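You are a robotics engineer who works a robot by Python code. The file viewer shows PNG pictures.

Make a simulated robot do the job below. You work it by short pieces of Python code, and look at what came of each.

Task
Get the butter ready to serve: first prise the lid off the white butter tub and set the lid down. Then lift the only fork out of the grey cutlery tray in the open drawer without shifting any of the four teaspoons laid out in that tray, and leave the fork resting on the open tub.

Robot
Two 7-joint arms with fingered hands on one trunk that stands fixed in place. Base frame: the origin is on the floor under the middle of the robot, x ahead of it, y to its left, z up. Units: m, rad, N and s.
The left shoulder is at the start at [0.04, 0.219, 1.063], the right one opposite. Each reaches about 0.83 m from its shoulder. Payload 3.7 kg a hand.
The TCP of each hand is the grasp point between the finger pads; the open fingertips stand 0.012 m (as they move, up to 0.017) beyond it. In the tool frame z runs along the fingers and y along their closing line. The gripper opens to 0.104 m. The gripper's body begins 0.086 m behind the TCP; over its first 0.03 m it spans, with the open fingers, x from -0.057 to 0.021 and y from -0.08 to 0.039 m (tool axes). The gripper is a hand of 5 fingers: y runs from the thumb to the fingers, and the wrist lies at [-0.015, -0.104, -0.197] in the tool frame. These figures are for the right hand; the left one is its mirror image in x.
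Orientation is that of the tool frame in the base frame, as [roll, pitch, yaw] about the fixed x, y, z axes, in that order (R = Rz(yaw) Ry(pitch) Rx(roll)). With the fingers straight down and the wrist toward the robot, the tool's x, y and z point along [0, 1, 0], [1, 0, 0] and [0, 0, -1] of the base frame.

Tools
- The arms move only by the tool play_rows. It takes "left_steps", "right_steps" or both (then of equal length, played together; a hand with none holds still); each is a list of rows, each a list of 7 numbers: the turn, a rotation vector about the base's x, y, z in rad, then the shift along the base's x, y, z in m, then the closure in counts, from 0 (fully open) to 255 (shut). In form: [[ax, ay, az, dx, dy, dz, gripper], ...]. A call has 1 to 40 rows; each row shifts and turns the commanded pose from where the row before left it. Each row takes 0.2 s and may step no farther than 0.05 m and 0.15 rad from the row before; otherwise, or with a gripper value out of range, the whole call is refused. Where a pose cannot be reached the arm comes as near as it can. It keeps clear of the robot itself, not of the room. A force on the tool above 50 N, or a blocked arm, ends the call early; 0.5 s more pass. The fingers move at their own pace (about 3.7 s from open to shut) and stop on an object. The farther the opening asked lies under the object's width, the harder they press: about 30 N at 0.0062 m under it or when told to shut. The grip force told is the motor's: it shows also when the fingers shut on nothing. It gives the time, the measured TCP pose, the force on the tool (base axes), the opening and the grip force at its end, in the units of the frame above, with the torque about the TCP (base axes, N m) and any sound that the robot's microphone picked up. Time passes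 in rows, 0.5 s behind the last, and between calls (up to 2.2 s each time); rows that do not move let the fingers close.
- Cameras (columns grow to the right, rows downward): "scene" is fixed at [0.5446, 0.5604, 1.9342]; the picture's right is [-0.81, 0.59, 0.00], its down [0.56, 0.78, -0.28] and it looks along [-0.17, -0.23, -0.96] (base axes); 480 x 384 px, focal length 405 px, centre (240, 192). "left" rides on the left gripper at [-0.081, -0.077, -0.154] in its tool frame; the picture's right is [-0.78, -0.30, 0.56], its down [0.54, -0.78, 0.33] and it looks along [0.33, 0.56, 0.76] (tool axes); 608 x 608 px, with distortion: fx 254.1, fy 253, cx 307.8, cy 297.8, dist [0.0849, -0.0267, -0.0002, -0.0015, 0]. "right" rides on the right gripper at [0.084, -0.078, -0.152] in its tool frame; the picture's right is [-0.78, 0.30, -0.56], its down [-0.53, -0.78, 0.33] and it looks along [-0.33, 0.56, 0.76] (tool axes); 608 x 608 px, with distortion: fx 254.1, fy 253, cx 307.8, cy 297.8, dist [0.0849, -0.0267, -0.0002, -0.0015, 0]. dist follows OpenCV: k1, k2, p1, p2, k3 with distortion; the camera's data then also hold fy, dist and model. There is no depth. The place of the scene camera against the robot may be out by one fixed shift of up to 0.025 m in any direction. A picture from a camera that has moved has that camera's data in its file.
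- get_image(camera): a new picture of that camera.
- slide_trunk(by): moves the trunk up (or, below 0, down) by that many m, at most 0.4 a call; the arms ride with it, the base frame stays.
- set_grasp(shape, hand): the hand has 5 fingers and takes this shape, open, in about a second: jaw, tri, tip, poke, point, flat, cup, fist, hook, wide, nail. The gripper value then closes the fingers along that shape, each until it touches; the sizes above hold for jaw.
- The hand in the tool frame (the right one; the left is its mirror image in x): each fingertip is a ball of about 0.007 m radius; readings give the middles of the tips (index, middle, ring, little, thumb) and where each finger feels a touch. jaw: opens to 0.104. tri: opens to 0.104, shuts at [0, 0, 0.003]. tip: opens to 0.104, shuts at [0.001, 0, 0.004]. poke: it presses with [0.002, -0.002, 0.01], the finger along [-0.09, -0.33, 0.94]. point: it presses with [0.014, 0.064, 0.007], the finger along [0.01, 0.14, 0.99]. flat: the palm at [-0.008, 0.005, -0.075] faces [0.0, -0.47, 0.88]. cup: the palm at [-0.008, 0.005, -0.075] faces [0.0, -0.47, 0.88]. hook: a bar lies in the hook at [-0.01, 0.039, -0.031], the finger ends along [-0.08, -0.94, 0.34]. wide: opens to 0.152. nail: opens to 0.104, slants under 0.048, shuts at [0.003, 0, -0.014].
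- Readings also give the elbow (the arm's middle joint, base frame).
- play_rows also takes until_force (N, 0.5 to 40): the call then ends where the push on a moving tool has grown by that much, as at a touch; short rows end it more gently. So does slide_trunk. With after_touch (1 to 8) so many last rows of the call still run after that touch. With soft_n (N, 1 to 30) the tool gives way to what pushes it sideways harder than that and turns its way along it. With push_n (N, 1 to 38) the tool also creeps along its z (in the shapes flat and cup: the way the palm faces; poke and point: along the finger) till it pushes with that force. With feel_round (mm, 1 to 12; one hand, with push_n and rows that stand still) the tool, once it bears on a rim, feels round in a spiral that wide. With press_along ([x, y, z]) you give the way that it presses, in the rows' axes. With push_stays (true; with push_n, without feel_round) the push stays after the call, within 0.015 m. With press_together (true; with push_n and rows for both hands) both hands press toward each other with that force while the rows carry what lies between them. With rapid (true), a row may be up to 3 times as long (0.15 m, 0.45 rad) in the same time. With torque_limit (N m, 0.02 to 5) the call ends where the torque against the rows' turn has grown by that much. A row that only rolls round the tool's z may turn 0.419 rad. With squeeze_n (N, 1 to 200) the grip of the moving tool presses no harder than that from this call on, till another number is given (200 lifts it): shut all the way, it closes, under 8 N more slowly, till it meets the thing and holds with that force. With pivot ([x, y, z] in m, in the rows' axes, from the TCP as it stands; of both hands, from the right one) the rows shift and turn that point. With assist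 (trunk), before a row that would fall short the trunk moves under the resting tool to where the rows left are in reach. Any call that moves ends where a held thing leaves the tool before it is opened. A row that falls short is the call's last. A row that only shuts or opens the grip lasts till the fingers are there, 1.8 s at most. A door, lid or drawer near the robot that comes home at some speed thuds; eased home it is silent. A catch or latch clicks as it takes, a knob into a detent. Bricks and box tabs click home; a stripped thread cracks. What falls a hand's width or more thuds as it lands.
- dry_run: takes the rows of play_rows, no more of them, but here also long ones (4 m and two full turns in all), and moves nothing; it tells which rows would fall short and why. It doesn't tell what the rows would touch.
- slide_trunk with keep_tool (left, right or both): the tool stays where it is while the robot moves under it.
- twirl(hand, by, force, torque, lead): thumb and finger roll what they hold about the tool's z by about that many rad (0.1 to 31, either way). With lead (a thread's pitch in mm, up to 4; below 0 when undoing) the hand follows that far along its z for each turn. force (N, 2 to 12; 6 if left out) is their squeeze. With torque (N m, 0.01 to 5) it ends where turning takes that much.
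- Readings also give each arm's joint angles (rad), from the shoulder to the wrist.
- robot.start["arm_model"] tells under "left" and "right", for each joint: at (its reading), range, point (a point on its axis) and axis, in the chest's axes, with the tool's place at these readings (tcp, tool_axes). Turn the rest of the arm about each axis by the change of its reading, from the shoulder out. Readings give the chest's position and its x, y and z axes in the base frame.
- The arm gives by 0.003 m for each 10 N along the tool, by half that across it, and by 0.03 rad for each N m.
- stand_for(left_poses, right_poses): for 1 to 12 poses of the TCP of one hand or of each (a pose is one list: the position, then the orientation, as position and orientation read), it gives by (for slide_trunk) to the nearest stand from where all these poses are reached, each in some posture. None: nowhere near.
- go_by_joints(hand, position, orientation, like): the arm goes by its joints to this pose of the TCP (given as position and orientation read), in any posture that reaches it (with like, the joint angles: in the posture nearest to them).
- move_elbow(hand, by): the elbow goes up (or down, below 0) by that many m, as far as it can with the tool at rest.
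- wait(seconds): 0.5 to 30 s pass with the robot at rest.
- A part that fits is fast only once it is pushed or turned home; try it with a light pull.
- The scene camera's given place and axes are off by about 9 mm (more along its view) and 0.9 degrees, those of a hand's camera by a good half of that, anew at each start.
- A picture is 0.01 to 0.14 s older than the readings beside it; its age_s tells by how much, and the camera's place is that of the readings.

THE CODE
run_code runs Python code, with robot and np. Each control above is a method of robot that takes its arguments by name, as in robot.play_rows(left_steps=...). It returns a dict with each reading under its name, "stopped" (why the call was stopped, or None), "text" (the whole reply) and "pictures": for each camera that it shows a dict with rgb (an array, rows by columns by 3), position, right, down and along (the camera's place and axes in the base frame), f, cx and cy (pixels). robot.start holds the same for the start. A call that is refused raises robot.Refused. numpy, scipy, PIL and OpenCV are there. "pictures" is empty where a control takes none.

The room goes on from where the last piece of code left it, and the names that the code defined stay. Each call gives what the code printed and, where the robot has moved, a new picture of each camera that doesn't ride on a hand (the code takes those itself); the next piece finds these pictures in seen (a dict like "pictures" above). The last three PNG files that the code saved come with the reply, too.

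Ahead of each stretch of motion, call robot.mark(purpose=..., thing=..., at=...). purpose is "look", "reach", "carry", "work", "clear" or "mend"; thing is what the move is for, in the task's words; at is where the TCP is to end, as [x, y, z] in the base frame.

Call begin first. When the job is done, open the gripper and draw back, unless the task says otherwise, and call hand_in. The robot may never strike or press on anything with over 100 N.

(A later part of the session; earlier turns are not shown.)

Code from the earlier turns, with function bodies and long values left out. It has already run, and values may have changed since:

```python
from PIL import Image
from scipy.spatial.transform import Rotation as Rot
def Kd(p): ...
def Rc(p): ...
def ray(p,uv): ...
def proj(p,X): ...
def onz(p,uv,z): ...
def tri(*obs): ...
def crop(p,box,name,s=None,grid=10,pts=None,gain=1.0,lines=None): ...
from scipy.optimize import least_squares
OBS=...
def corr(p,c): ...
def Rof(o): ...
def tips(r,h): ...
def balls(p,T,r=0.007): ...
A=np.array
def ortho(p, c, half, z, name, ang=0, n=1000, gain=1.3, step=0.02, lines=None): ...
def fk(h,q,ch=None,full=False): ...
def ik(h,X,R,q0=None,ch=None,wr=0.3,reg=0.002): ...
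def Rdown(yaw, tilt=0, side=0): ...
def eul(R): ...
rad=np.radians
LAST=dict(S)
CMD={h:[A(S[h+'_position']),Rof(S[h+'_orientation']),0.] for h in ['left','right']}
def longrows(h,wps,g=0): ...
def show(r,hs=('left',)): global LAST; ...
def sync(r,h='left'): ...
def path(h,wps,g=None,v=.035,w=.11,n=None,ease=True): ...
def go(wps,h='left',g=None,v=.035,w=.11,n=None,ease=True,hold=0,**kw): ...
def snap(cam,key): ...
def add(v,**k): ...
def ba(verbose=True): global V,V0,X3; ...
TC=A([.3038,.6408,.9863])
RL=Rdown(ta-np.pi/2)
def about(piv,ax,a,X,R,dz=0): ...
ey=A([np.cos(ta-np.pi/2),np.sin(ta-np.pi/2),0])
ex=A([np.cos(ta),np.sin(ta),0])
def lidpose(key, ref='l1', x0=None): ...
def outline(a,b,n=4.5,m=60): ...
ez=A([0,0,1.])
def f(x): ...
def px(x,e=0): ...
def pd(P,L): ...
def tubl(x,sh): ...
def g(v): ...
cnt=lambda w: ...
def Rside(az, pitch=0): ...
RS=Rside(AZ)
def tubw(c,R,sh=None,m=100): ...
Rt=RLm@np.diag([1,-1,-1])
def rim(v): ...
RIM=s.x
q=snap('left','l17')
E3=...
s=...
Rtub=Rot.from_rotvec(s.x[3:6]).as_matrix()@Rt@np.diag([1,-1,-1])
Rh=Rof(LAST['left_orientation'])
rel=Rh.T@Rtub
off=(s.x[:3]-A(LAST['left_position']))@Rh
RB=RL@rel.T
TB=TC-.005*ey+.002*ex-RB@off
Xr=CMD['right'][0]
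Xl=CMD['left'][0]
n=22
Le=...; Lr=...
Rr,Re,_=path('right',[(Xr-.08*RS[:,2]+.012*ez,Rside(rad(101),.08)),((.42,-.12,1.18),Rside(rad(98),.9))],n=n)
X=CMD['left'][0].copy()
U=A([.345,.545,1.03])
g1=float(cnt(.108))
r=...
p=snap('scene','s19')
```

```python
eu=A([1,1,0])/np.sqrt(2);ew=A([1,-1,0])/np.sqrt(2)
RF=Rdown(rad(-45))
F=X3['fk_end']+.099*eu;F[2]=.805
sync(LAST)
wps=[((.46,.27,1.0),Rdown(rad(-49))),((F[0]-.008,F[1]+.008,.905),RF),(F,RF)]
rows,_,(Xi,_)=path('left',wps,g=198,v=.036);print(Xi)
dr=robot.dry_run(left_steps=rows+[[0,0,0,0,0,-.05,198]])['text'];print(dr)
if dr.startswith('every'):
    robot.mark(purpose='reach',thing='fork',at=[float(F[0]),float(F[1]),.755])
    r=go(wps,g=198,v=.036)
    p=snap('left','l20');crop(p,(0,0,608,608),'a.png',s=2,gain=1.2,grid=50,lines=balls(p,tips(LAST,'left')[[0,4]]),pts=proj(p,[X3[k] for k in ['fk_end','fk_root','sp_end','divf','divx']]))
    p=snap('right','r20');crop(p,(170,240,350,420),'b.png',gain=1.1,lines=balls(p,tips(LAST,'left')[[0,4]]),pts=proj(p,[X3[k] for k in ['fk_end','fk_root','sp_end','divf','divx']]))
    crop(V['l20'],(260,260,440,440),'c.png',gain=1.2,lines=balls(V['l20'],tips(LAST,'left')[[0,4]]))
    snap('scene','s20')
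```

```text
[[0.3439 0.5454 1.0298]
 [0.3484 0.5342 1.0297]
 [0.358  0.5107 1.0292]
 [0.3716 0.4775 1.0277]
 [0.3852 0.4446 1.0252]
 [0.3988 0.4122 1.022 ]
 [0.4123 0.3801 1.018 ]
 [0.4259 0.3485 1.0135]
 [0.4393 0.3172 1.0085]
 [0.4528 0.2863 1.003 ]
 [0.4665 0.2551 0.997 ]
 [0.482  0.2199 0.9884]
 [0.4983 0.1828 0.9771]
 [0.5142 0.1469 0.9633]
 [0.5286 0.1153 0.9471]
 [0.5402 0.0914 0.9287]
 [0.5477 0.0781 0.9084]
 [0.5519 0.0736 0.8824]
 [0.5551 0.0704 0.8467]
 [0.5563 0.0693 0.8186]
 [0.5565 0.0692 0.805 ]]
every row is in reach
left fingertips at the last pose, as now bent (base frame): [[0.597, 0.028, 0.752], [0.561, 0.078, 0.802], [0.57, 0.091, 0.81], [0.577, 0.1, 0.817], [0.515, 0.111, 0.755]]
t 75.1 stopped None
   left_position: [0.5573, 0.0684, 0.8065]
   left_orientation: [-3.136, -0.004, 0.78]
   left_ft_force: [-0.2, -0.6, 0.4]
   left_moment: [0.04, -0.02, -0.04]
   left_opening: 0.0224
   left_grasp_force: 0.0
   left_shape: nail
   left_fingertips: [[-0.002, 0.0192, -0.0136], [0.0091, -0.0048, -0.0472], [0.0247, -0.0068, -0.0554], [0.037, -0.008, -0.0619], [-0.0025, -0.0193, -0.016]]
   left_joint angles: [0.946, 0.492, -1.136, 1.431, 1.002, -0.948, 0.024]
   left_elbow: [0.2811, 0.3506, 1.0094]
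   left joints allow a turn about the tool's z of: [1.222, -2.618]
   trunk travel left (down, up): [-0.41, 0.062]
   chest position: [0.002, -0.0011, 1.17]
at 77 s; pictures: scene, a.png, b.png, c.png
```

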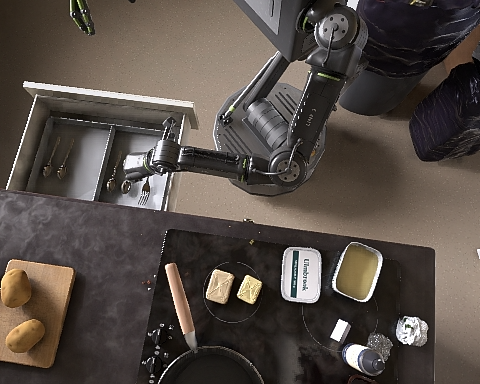

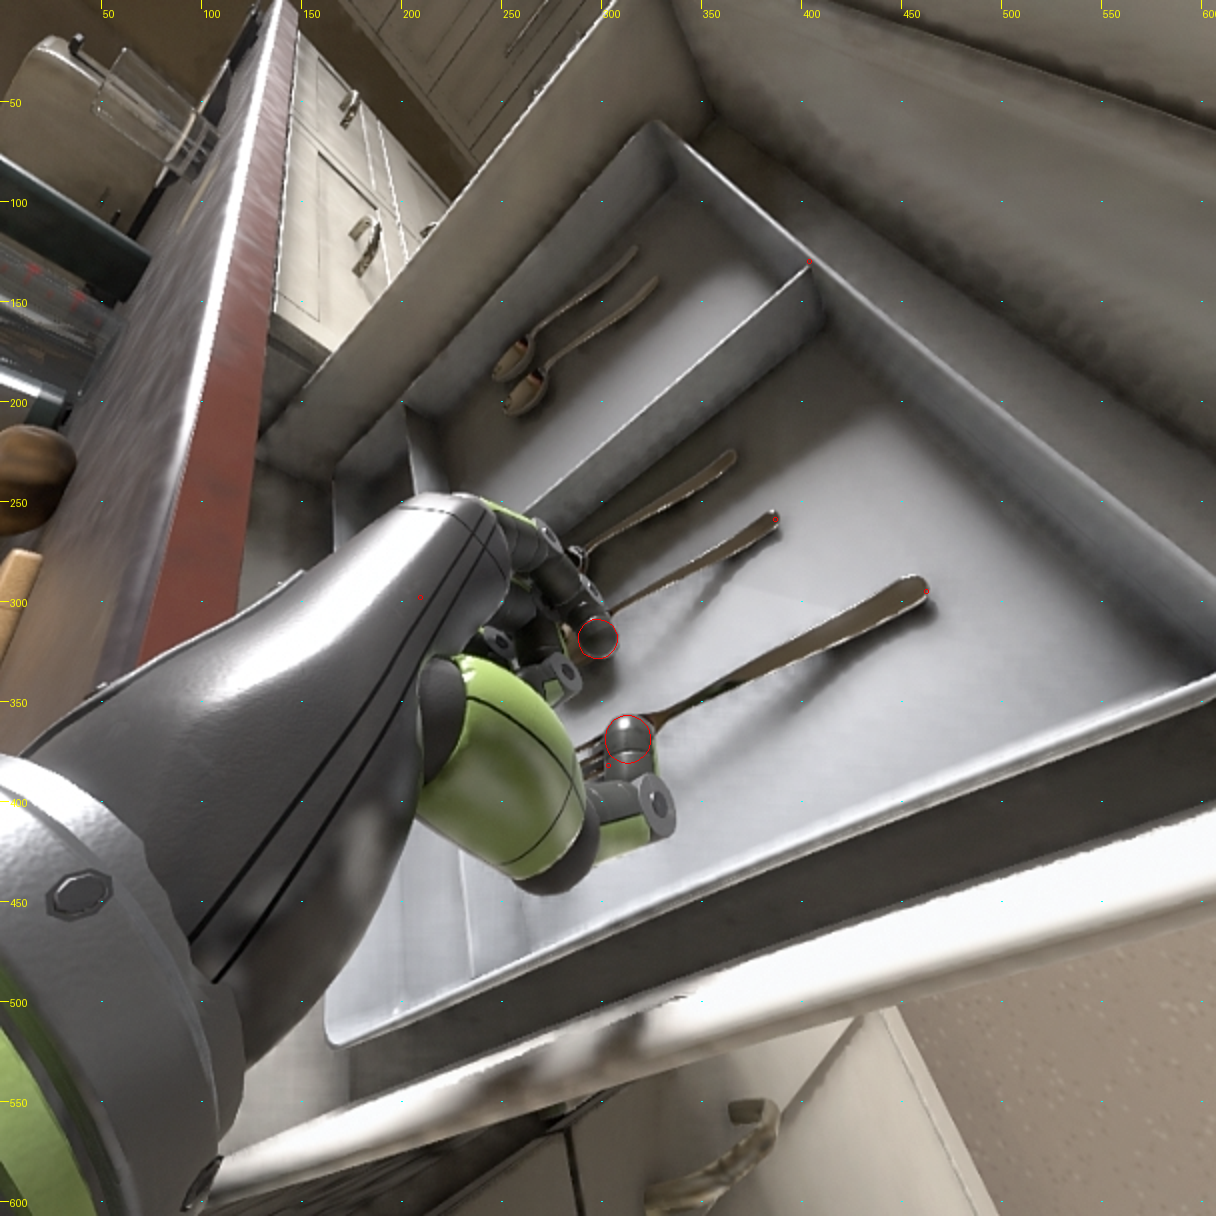

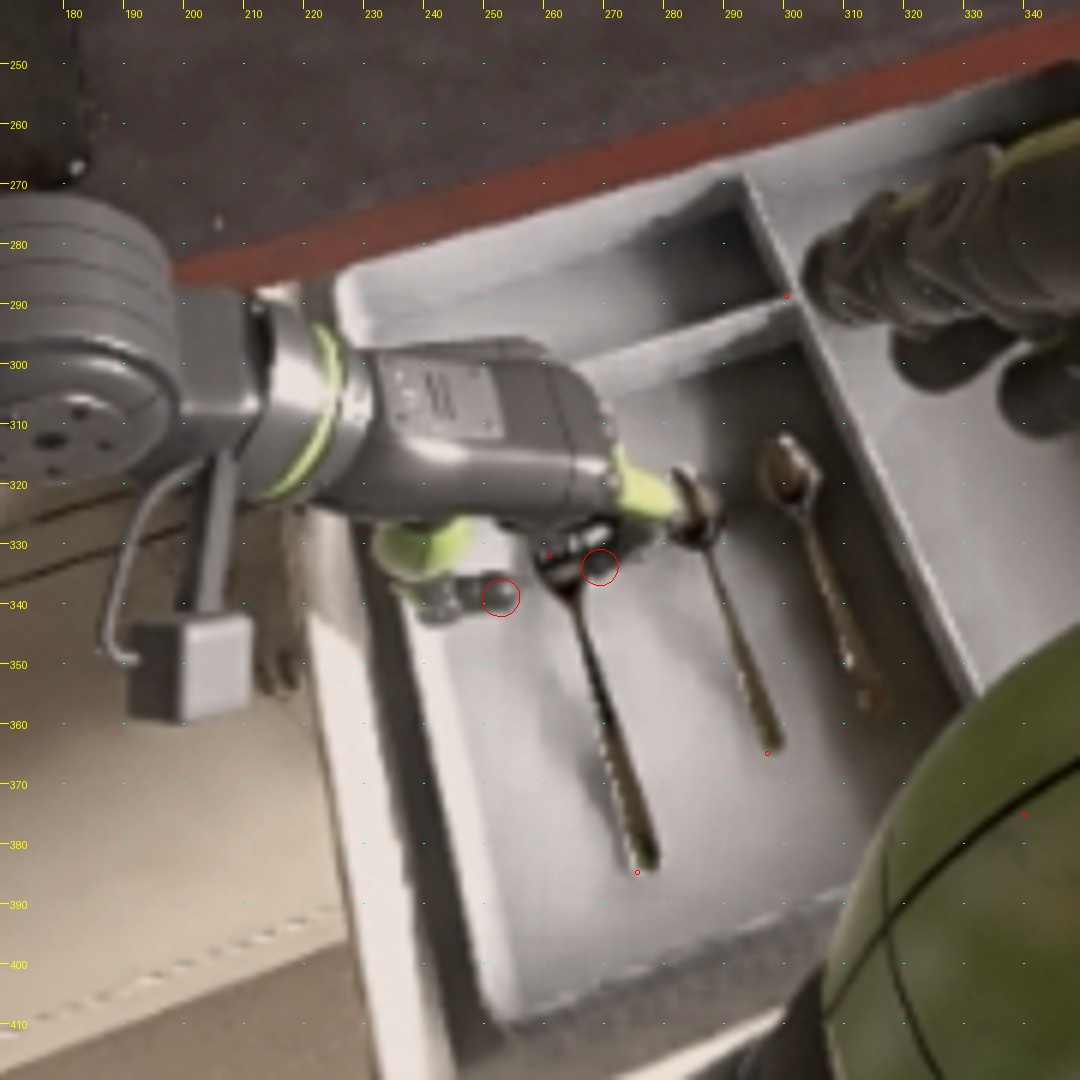

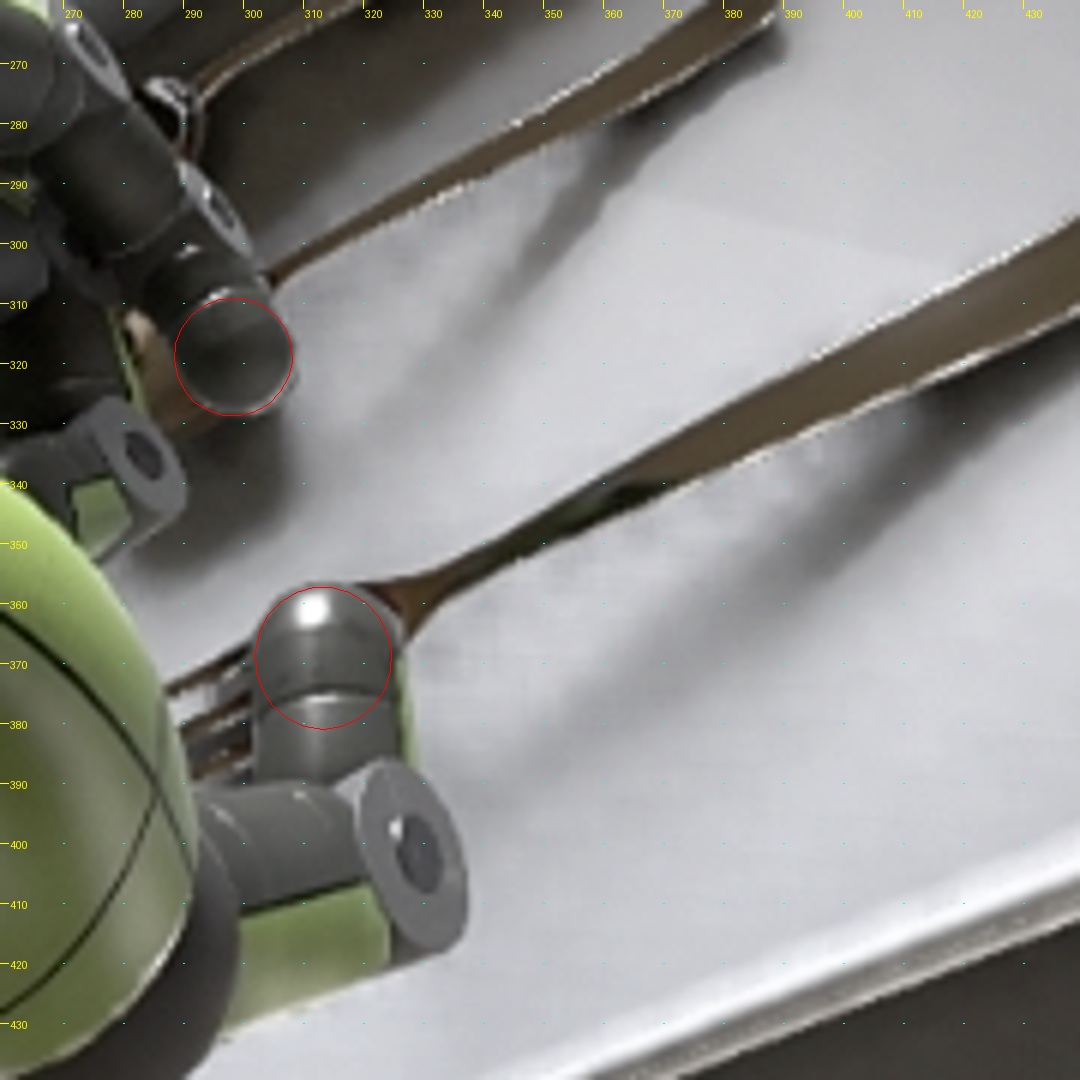

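```python
add('l20',fk_end=(463.5,291),sp_end=(388.5,257),divf=(403.5,132.5))
add('r19',fk_end=(278.5,385),sp_end=(299.5,365.3),divx=(303.3,290),fk_root=(263.3,332.3))
add('l19',divf=(353.5,88.5),sp_end=(354.7,132),df1=(447.5,31.5),df2=(438.5,41.5),green=(313.5,273))
ba(False)
for n in ['fk_end','fk_root','sp_end','divf','st1','h1','c3']: print(n,X3[n],{v:round(float(np.linalg.norm(proj(V[v],X3[n])[0]-uv)),1) for v,uv in OBS[n].items()})
E0=X3['fk_end'].copy()
ims=[]
for k in ['l20','l0','r19','s0']:
    im=ortho(V[k],E0+.1*eu,.11,E0[2],None,rad(45),step=.01,n=1100,gain=1.1).crop((400,0,700,1100));ims.append(im)
    d=E0+.1*eu-V[k]['position'];print(k,'slopes',d@eu/-d[2],d@ew/-d[2])
o=Image.new('RGB',(1200,1100))
for i,im in enumerate(ims): o.paste(im,(300*i,0))
o.save('a.png')
T=tips(LAST,'left')[[0,4]];print(np.c_[(T-E0)@eu,(T-E0)@ew,T[:,2]])
print((onz(V0['l20'],(355,345),E0[2]+.008)-onz(V['l20'],(355,345),E0[2]+.008)))
```

```text
fk_end [ 0.4871 -0.0044  0.7549] {'s0': 0.3, 'r0': 0.3, 'r1': 0.3, 'l20': 0.2, 'r19': 0.4}
fk_root [0.5923 0.1    0.7531] {'s0': 0.3, 'l0': 0.3, 'r0': 0.3, 'r1': 0.1, 'r19': 0.0}
sp_end [ 0.5504 -0.0286  0.7525] {'s0': 0.1, 'l0': 0.4, 'r0': 0.3, 'l1': 0.3, 'r1': 0.1, 'l20': 0.2, 'r19': 0.4, 'l19': 0.5}
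divf [ 0.5588 -0.1332  0.7826] {'s0': 0.6, 'r0': 0.1, 'l1': 0.9, 'r1': 0.3, 'l20': 0.3, 'l19': 0.2}
st1 [0.2683 0.5928 0.9832] {'s0': 0.4, 'l0': 0.4, 'l1': 0.1}
h1 [0.6233 0.3565 0.9182] {'l0': 0.2, 'r0': 0.2, 'r1': 0.2}
c3 [0.6606 0.2504 0.9119] {'s0': 0.2, 'l0': 0.2, 'r0': 0.2, 'r1': 0.3}
l20 slopes 0.3773215689189173 0.3648536098083167
l0 slopes 0.0735945454254447 0.7174279416610139
r19 slopes 0.5156070663853066 -0.037469828003849195
s0 slopes -0.29937518155644666 0.2906796532729189
[[ 0.099   0.0174  0.82  ]
 [ 0.0987 -0.021   0.8226]]
[-0.0002 -0.0005  0.    ]
at 77 s; pictures: a.png
```

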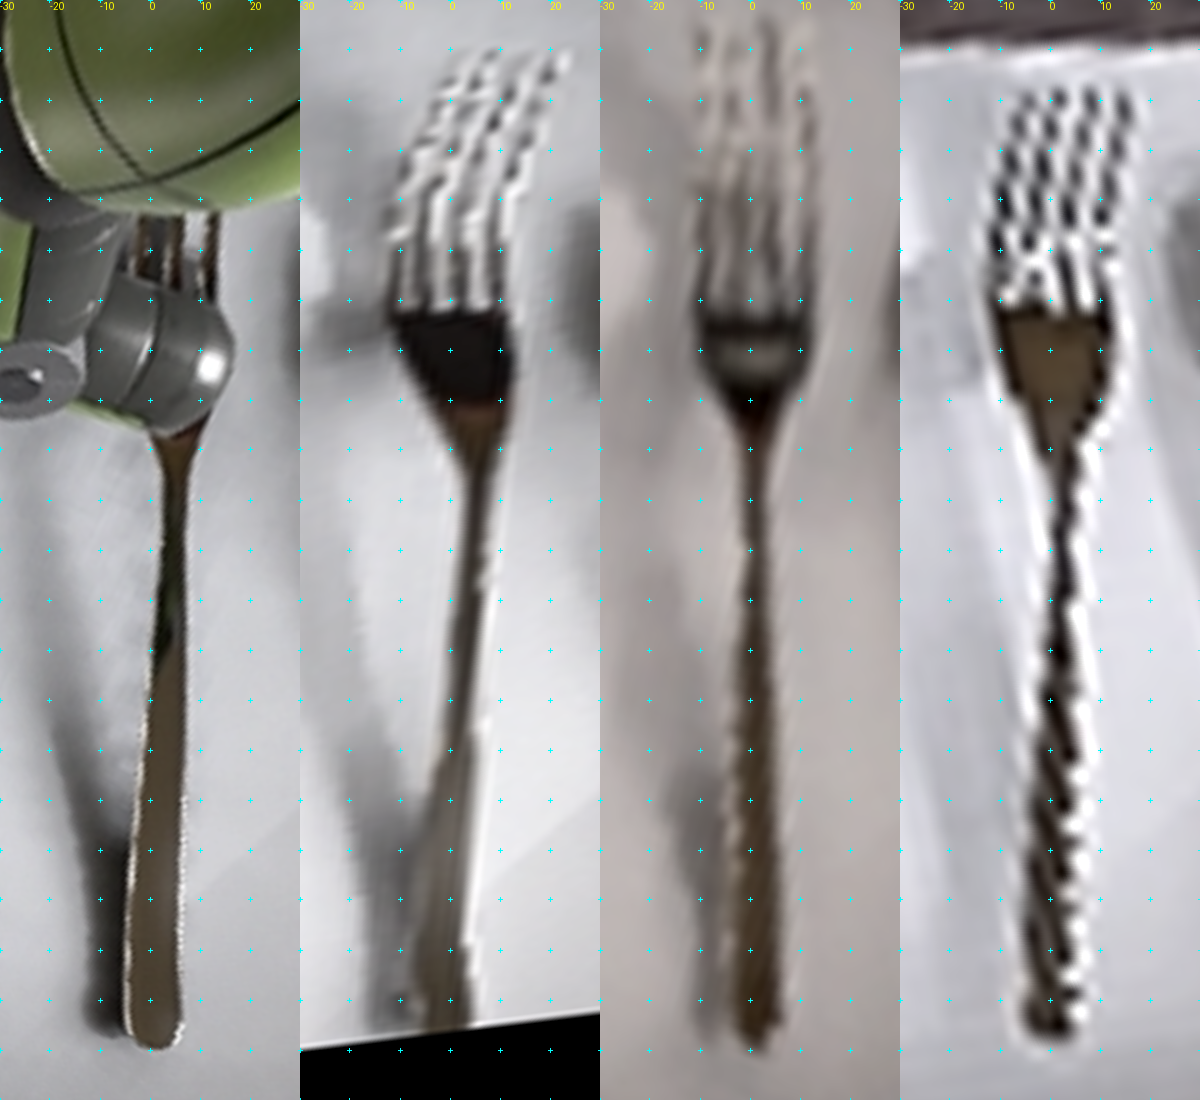

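```python
sync(LAST)
F=CMD['left'][0]+.0027*ew+.001*eu;F[2]=.754
robot.mark(purpose='reach',thing='fork',at=[float(F[0]),float(F[1]),.746])
r=go([(F,RF)],g=208,v=.016)
if not r['stopped']:
    r=go([(F-.014*ez,RF)],v=.002,ease=False,until_force=2.5)
T=tips(LAST,'left')[[0,4]];print(np.c_[(T-E0)@eu,(T-E0)@ew,T[:,2]])
p=snap('left','l21');crop(p,(250,210,480,440),'a.png',gain=1.2,lines=balls(p,T))
crop(p,(265,295,365,395),'c.png',gain=1.4)
p=snap('right','r21');crop(p,(220,290,340,410),'b.png',gain=1.1,lines=balls(p,T))
```

```text
t 78.4 stopped None
   left_position: [0.5593, 0.0678, 0.7539]
   left_orientation: [3.139, 0.004, 0.789]
   left_ft_force: [-0.4, -0.8, 0.2]
   left_moment: [0.01, -0.05, -0.01]
   left_opening: 0.0201
   left_grasp_force: 0.1
   left_shape: nail
   left_fingertips: [[-0.003, 0.0172, -0.0142], [0.0091, -0.0048, -0.0472], [0.0247, -0.0068, -0.0554], [0.037, -0.008, -0.0619], [-0.002, -0.018, -0.0149]]
   left_joint angles: [0.876, 0.447, -1.147, 1.302, 0.99, -0.829, -0.045]
   left_elbow: [0.2685, 0.3397, 0.9892]
   left joints allow a turn about the tool's z of: [1.047, -2.269]
   trunk travel left (down, up): [-0.41, 0.062]
   chest position: [0.002, -0.0011, 1.17]
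t 80.7 stopped stopped in row 8 (left hand): the force on the tool changed by as much as was asked; the commanded pose now lies on the row's line, as far along as the tool got
   left_position: [0.5605, 0.0675, 0.7425]
   left_orientation: [3.137, 0.004, 0.789]
   left_ft_force: [0.6, 0.0, 1.0]
   left_moment: [-0.07, 0.0, 0.01]
   left_opening: 0.0194
   left_grasp_force: 0.1
   left_shape: nail
   left_fingertips: [[-0.003, 0.0172, -0.0142], [0.0091, -0.0048, -0.0472], [0.0247, -0.0068, -0.0554], [0.037, -0.008, -0.0619], [-0.002, -0.018, -0.0149]]
   left_touch: [[-0.0063, 0.0122, -0.0075], -, -, -, -]
   left_joint angles: [0.862, 0.433, -1.148, 1.269, 0.988, -0.805, -0.065]
   left_elbow: [0.2699, 0.3339, 0.9844]
   left joints allow a turn about the tool's z of: [1.047, -2.269]
   trunk travel left (down, up): [-0.409, 0.062]
   chest position: [0.0019, -0.0011, 1.17]
   stopped in row 8 (left hand): the force on the tool changed by as much as was asked; the commanded pose now lies on the row's line, as far along as the tool got
[[ 0.0999  0.0182  0.7568]
 [ 0.1007 -0.017   0.7573]]
at 82 s; pictures: scene, a.png, c.png, b.png
```

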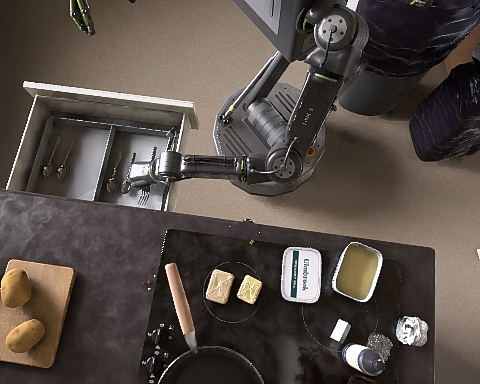

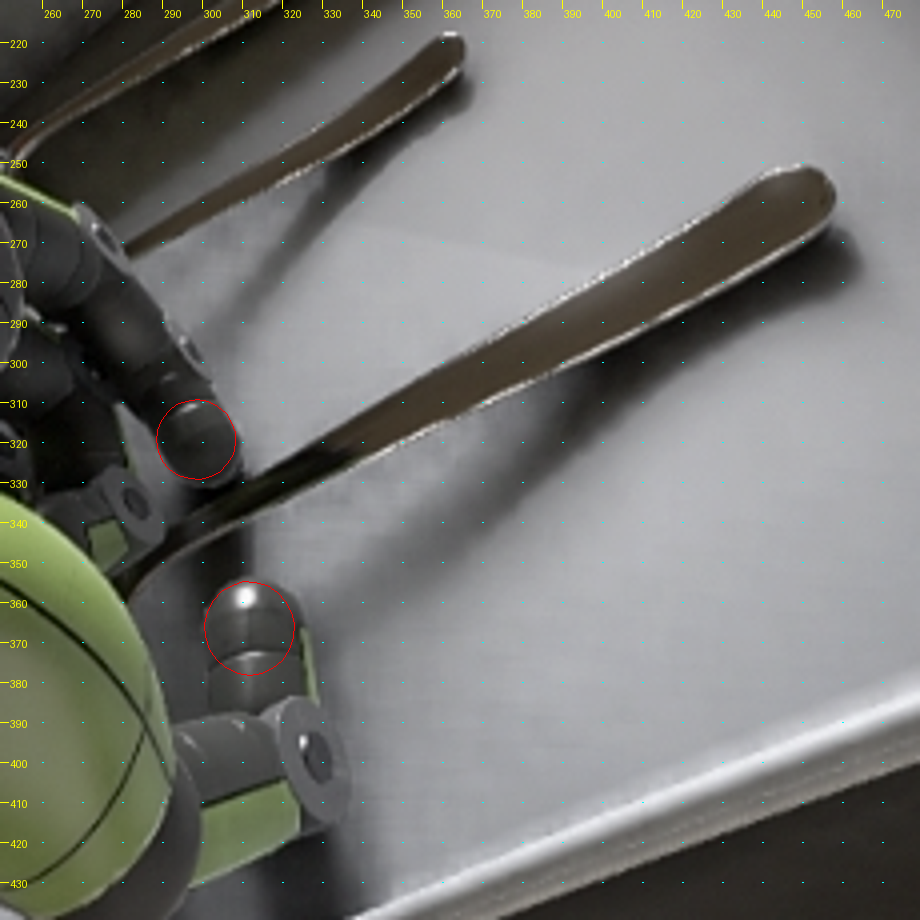

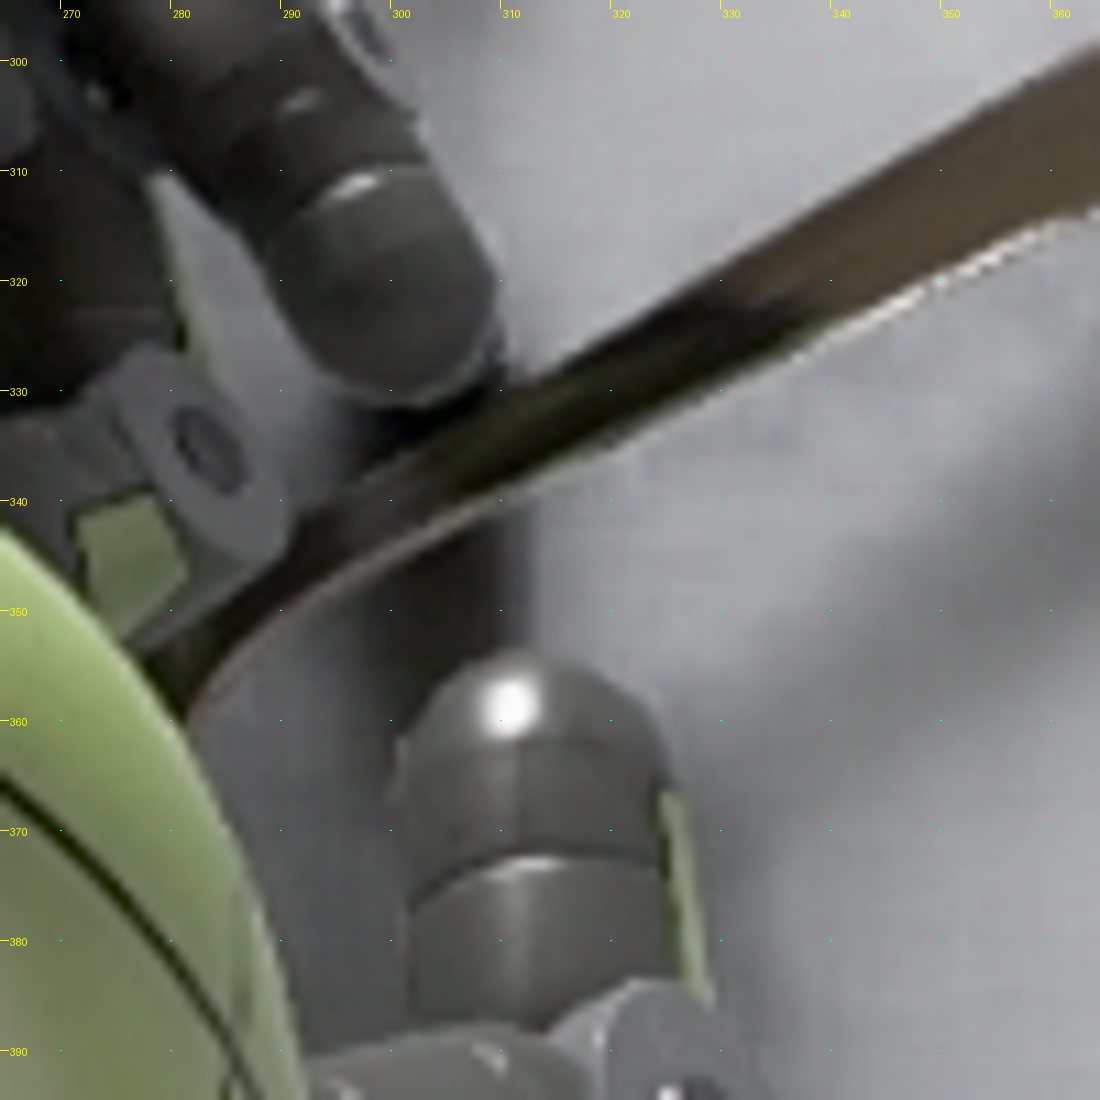

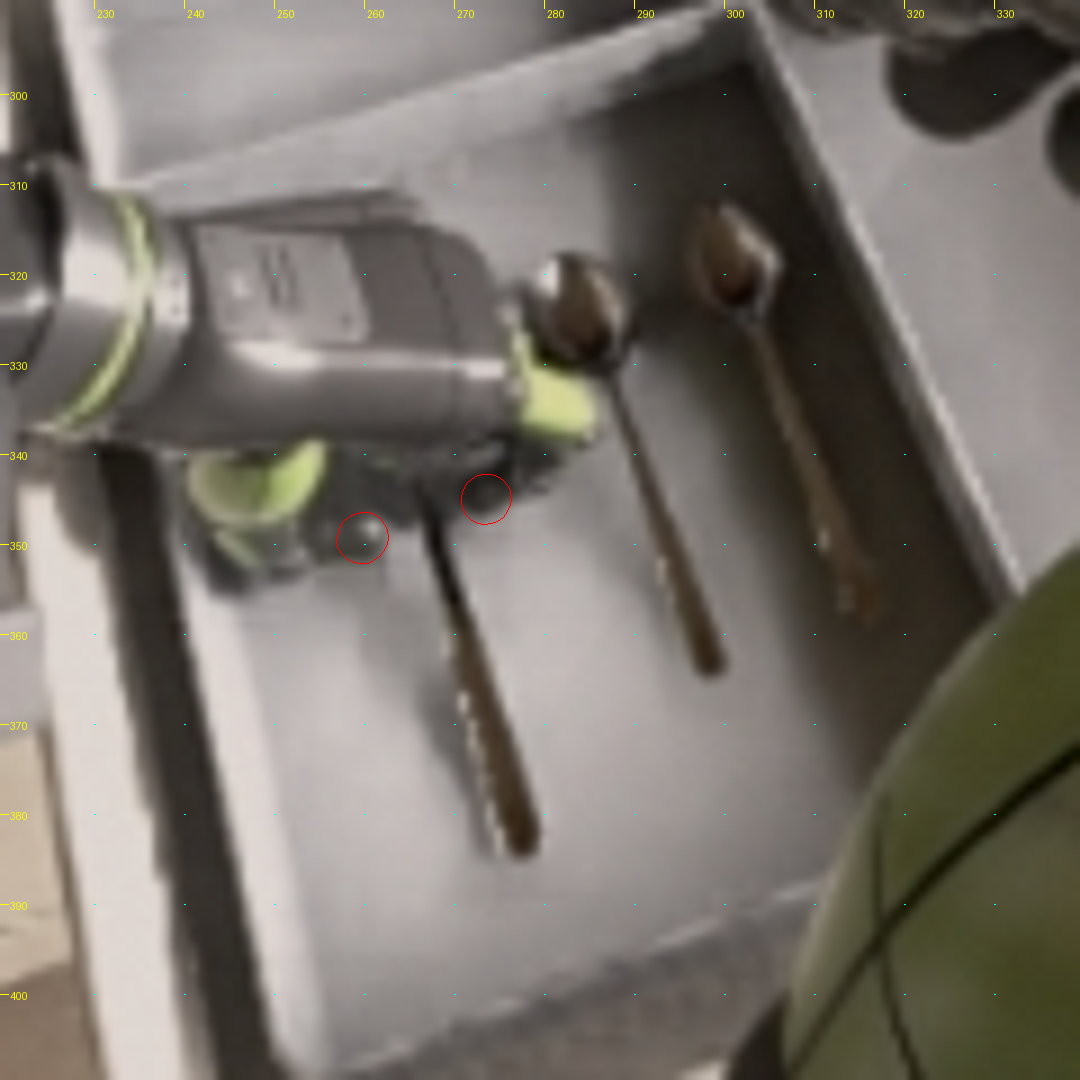

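```python
add('l21',fk_end=(457.7,255.5),sp_end=(364.5,218.5))
p=V['l21'];print(proj(p,[X3['fk_end'],X3['sp_end'],X3['divf']]))
ims=[]
for k in ['l20','l21','r21','l0']:
    im=ortho(V[k],E0+.08*eu,.09,.757,None,rad(45),step=.01,n=1260,gain=1.3,lines=[[A([t[0],t[1],.757])+.007*A([np.cos(a),np.sin(a),0]) for a in np.linspace(0,6.3,20)] for t in T]).crop((455,0,805,1260));ims.append(im)
    d=E0+.1*eu-V[k]['position'];print(k,'slopes',d@eu/-d[2],d@ew/-d[2])
o=Image.new('RGB',(1400,1260))
for i,im in enumerate(ims): o.paste(im,(350*i,0))
o.save('a.png')
```

```text
[[455.1576 254.1985]
 [363.2256 219.4948]
 [384.9559  54.2329]]
l20 slopes 0.3773215689189173 0.3648536098083167
l21 slopes 0.5433578210178053 0.514721265112922
r21 slopes 0.519228884527812 -0.039571012040093084
l0 slopes 0.0735945454254447 0.7174279416610139
at 82 s; pictures: a.png
```

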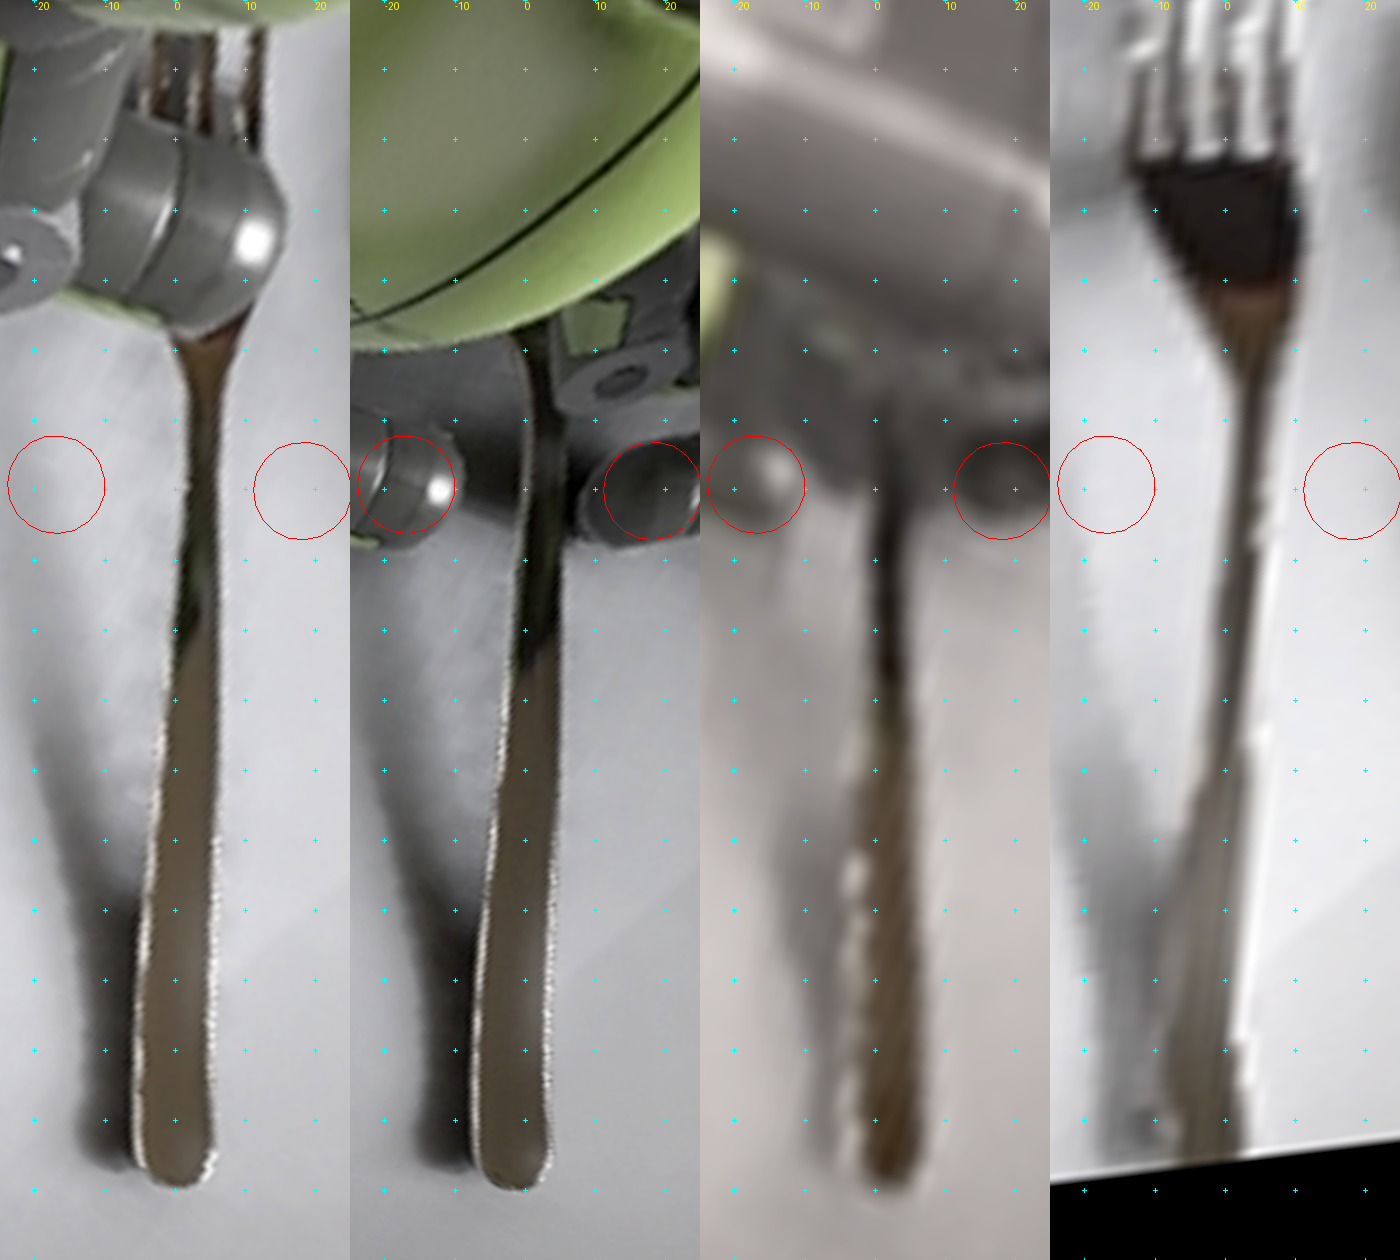

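```python
X=A(LAST['left_position'])
robot.mark(purpose='reach',thing='fork',at=[float(X[0]),float(X[1]),float(X[2]+.004)])
d=-.002*eu+.0043*ez
r=robot.play_rows(left_steps=[[0,0,0]+list(map(float,d))+[222]]);show(r);sync(r)
T=tips(LAST,'left')[[0,4]];print(np.c_[(T-E0)@eu,(T-E0)@ew,T[:,2]])
p=snap('left','l22');crop(p,(265,295,365,395),'a.png',gain=1.5)
if abs(T[:,2].mean()-.7612)<.0018:
    r=robot.play_rows(left_steps=[[0,0,0,0,0,0,255]]*2,squeeze_n=9);CMD['left'][2]=255;show(r)
    T=tips(LAST,'left')[[0,4]];print(np.c_[(T-E0)@eu,(T-E0)@ew,T[:,2]])
    p=snap('left','l23');crop(p,(250,210,480,440),'b.png',gain=1.4)
    crop(p,(265,295,365,395),'c.png',gain=1.5)
```

```text
t 82.3 stopped None
   left_position: [0.5581, 0.0663, 0.7449]
   left_orientation: [3.139, 0.004, 0.789]
   left_ft_force: [-0.5, -0.3, 1.8]
   left_moment: [0.01, -0.04, 0.0]
   left_opening: 0.0138
   left_grasp_force: 5.7
   left_shape: nail
   left_fingertips: [[-0.0037, 0.0102, -0.0161], [0.0091, -0.0039, -0.0486], [0.0242, -0.0074, -0.0578], [0.0362, -0.0075, -0.0639], [-0.0025, -0.0089, -0.0177]]
   left_touch: [[-0.0039, 0.0036, -0.0131], -, -, -, [-0.0029, -0.003, -0.0124]]
   left_joint angles: [0.864, 0.438, -1.148, 1.29, 0.977, -0.817, -0.047]
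   left_elbow: [0.2704, 0.3372, 0.99]
   left joints allow a turn about the tool's z of: [1.047, -2.269]
   trunk travel left (down, up): [-0.409, 0.062]
   chest position: [0.0019, -0.0012, 1.17]
[[ 0.0966  0.0104  0.761 ]
 [ 0.0977 -0.0087  0.7626]]
t 84.2 stopped None
   left_position: [0.5583, 0.0655, 0.7472]
   left_orientation: [3.137, 0.004, 0.789]
   left_ft_force: [0.2, -0.1, 3.6]
   left_mean force: [0.21, -0.06, 0.61]
   left_moment: [-0.04, 0.0, -0.04]
   left_opening: 0.0045
   left_grasp_force: 5.1
   left_shape: nail
   left_fingertips: [[-0.0041, 0.0068, -0.0143], [0.0086, -0.0043, -0.0542], [0.0247, -0.0067, -0.0615], [0.0356, -0.0078, -0.0675], [-0.003, -0.0095, -0.0165]]
   left_touch: [[-0.0041, 0.0017, -0.0124], -, -, -, [-0.0025, -0.0041, -0.0117]]
   left_joint angles: [0.864, 0.44, -1.147, 1.293, 0.979, -0.819, -0.047]
   left_elbow: [0.2701, 0.3388, 0.9889]
   left joints allow a turn about the tool's z of: [1.047, -2.269]
   trunk travel left (down, up): [-0.409, 0.062]
   chest position: [0.0015, -0.0012, 1.17]
[[ 0.0958  0.0077  0.7615]
 [ 0.0968 -0.0086  0.7637]]
at 84 s; pictures: scene, a.png, b.png, c.png
```

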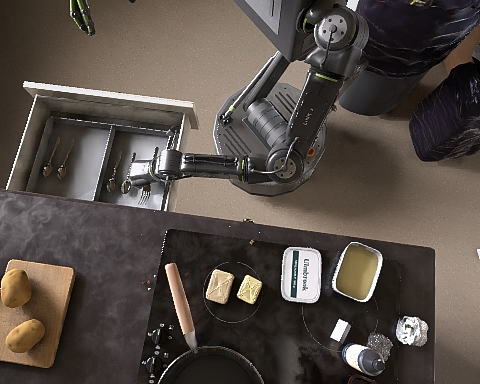

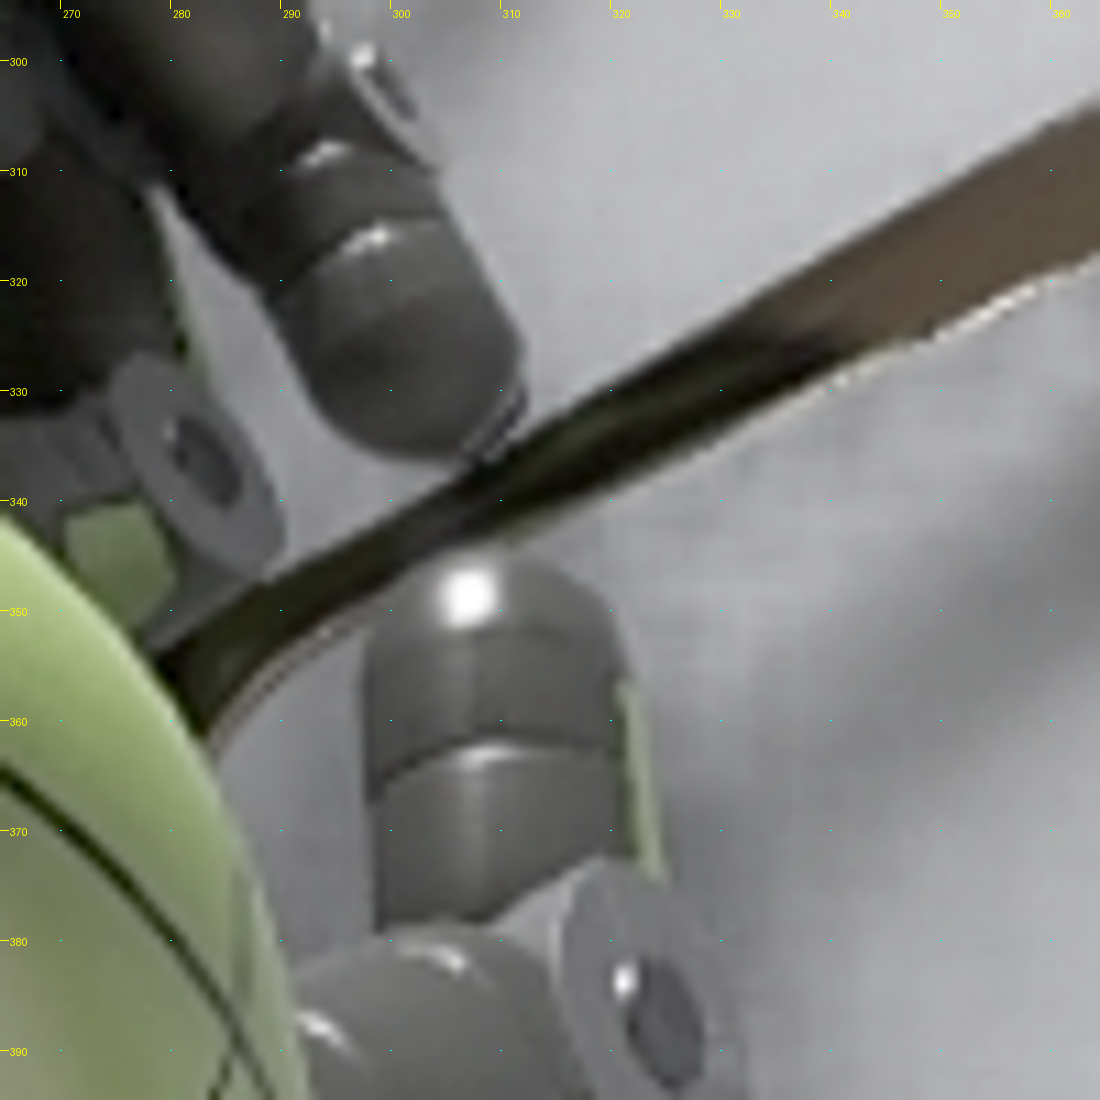

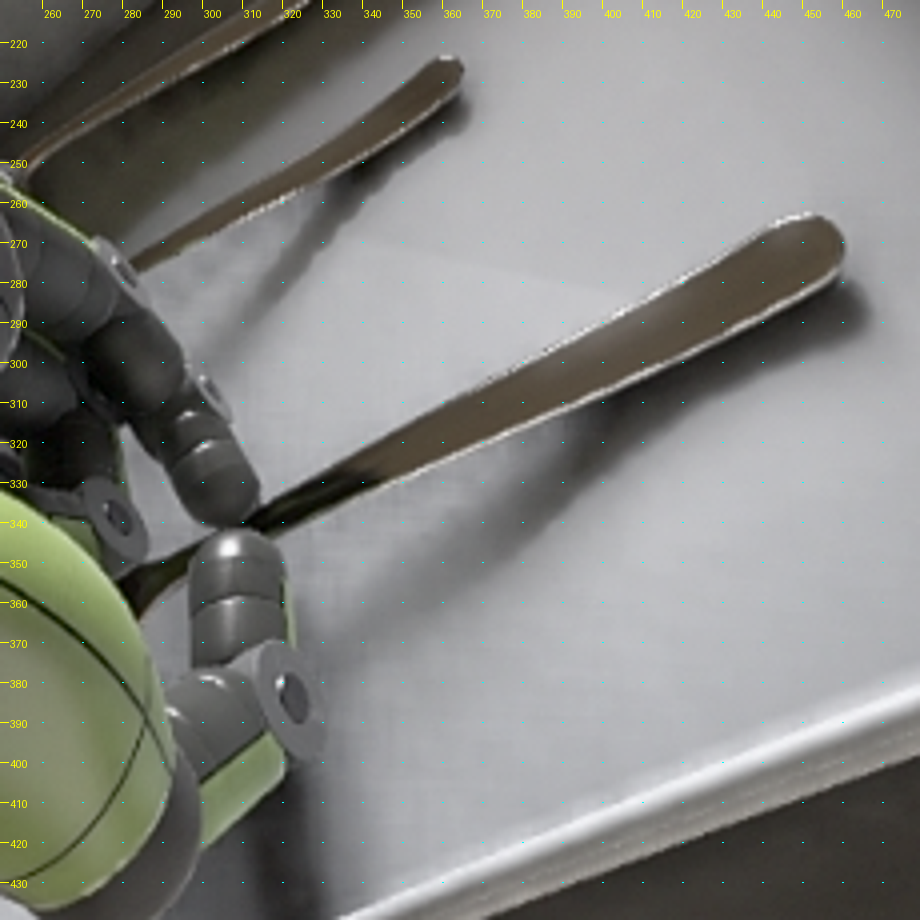

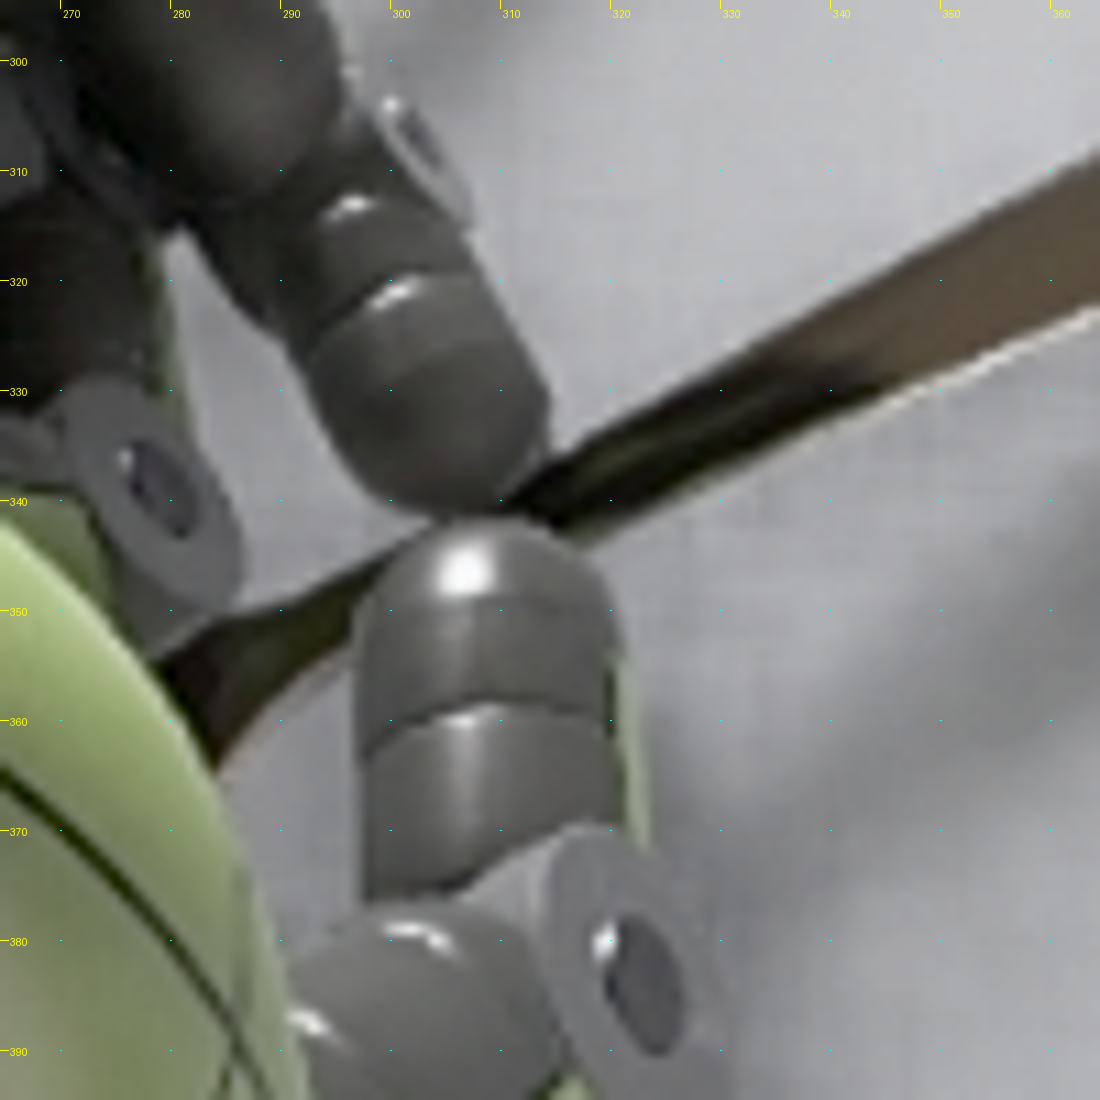

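```python
X=A(LAST['left_position'])
robot.mark(purpose='mend',thing='fork',at=[float(X[0]+.0015),float(X[1]+.001),.7425])
d=(.002*eu+.0005*ew-.0045*ez)/2
r=robot.play_rows(left_steps=[[0,0,0,0,0,0,212]]+[[0,0,0]+list(map(float,d))+[212]]*2);show(r)
r=robot.play_rows(left_steps=[[0,0,0,0,0,0,255]]*2,squeeze_n=7,push_n=3);show(r);sync(r);CMD['left'][2]=255
T=tips(LAST,'left')[[0,4]];print(np.c_[(T-E0)@eu,(T-E0)@ew,T[:,2]])
p=snap('left','l24');crop(p,(250,210,480,440),'b.png',gain=1.4)
crop(p,(265,295,365,395),'c.png',gain=1.5)
```

```text
t 86.2 stopped None
   left_position: [0.5602, 0.0661, 0.7414]
   left_orientation: [3.137, 0.004, 0.789]
   left_ft_force: [-0.4, -0.4, 1.3]
   left_moment: [-0.02, 0.0, 0.02]
   left_opening: 0.0178
   left_grasp_force: 0.2
   left_shape: nail
   left_fingertips: [[-0.0028, 0.0163, -0.0141], [0.0077, -0.0038, -0.0482], [0.0256, -0.0067, -0.0565], [0.0369, -0.0088, -0.062], [-0.0034, -0.0174, -0.0147]]
   left_touch: [[-0.0062, 0.0118, -0.007], -, -, -, -]
   left_joint angles: [0.862, 0.431, -1.148, 1.271, 0.986, -0.806, -0.063]
   left_elbow: [0.269, 0.3334, 0.986]
   left joints allow a turn about the tool's z of: [1.047, -2.269]
   trunk travel left (down, up): [-0.409, 0.062]
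   chest position: [0.0019, -0.0012, 1.17]
t 88.9 stopped None
   left_position: [0.5612, 0.0666, 0.7408]
   left_orientation: [3.136, 0.005, 0.789]
   left_ft_force: [1.6, -0.7, 4.4]
   left_mean force: [0.67, -0.01, 3.16]
   left_moment: [-0.05, 0.0, -0.01]
   left_opening: 0.0
   left_grasp_force: 7.3
   left_shape: nail
   left_fingertips: [[-0.0048, 0.0031, -0.0151], [0.0082, -0.0023, -0.0585], [0.0255, -0.0047, -0.0659], [0.0374, -0.0052, -0.0697], [-0.0038, -0.0081, -0.0166]]
   left_touch: [[-0.0061, 0.0011, -0.0125], -, -, -, -]
   left_joint angles: [0.859, 0.429, -1.147, 1.267, 0.986, -0.801, -0.066]
   left_elbow: [0.2687, 0.3326, 0.9839]
   left joints allow a turn about the tool's z of: [1.047, -2.269]
   trunk travel left (down, up): [-0.409, 0.062]
   chest position: [0.0016, -0.0011, 1.1701]
[[ 0.0979  0.0052  0.7559]
 [ 0.0989 -0.006   0.7574]]
at 89 s; pictures: scene, b.png, c.png
```

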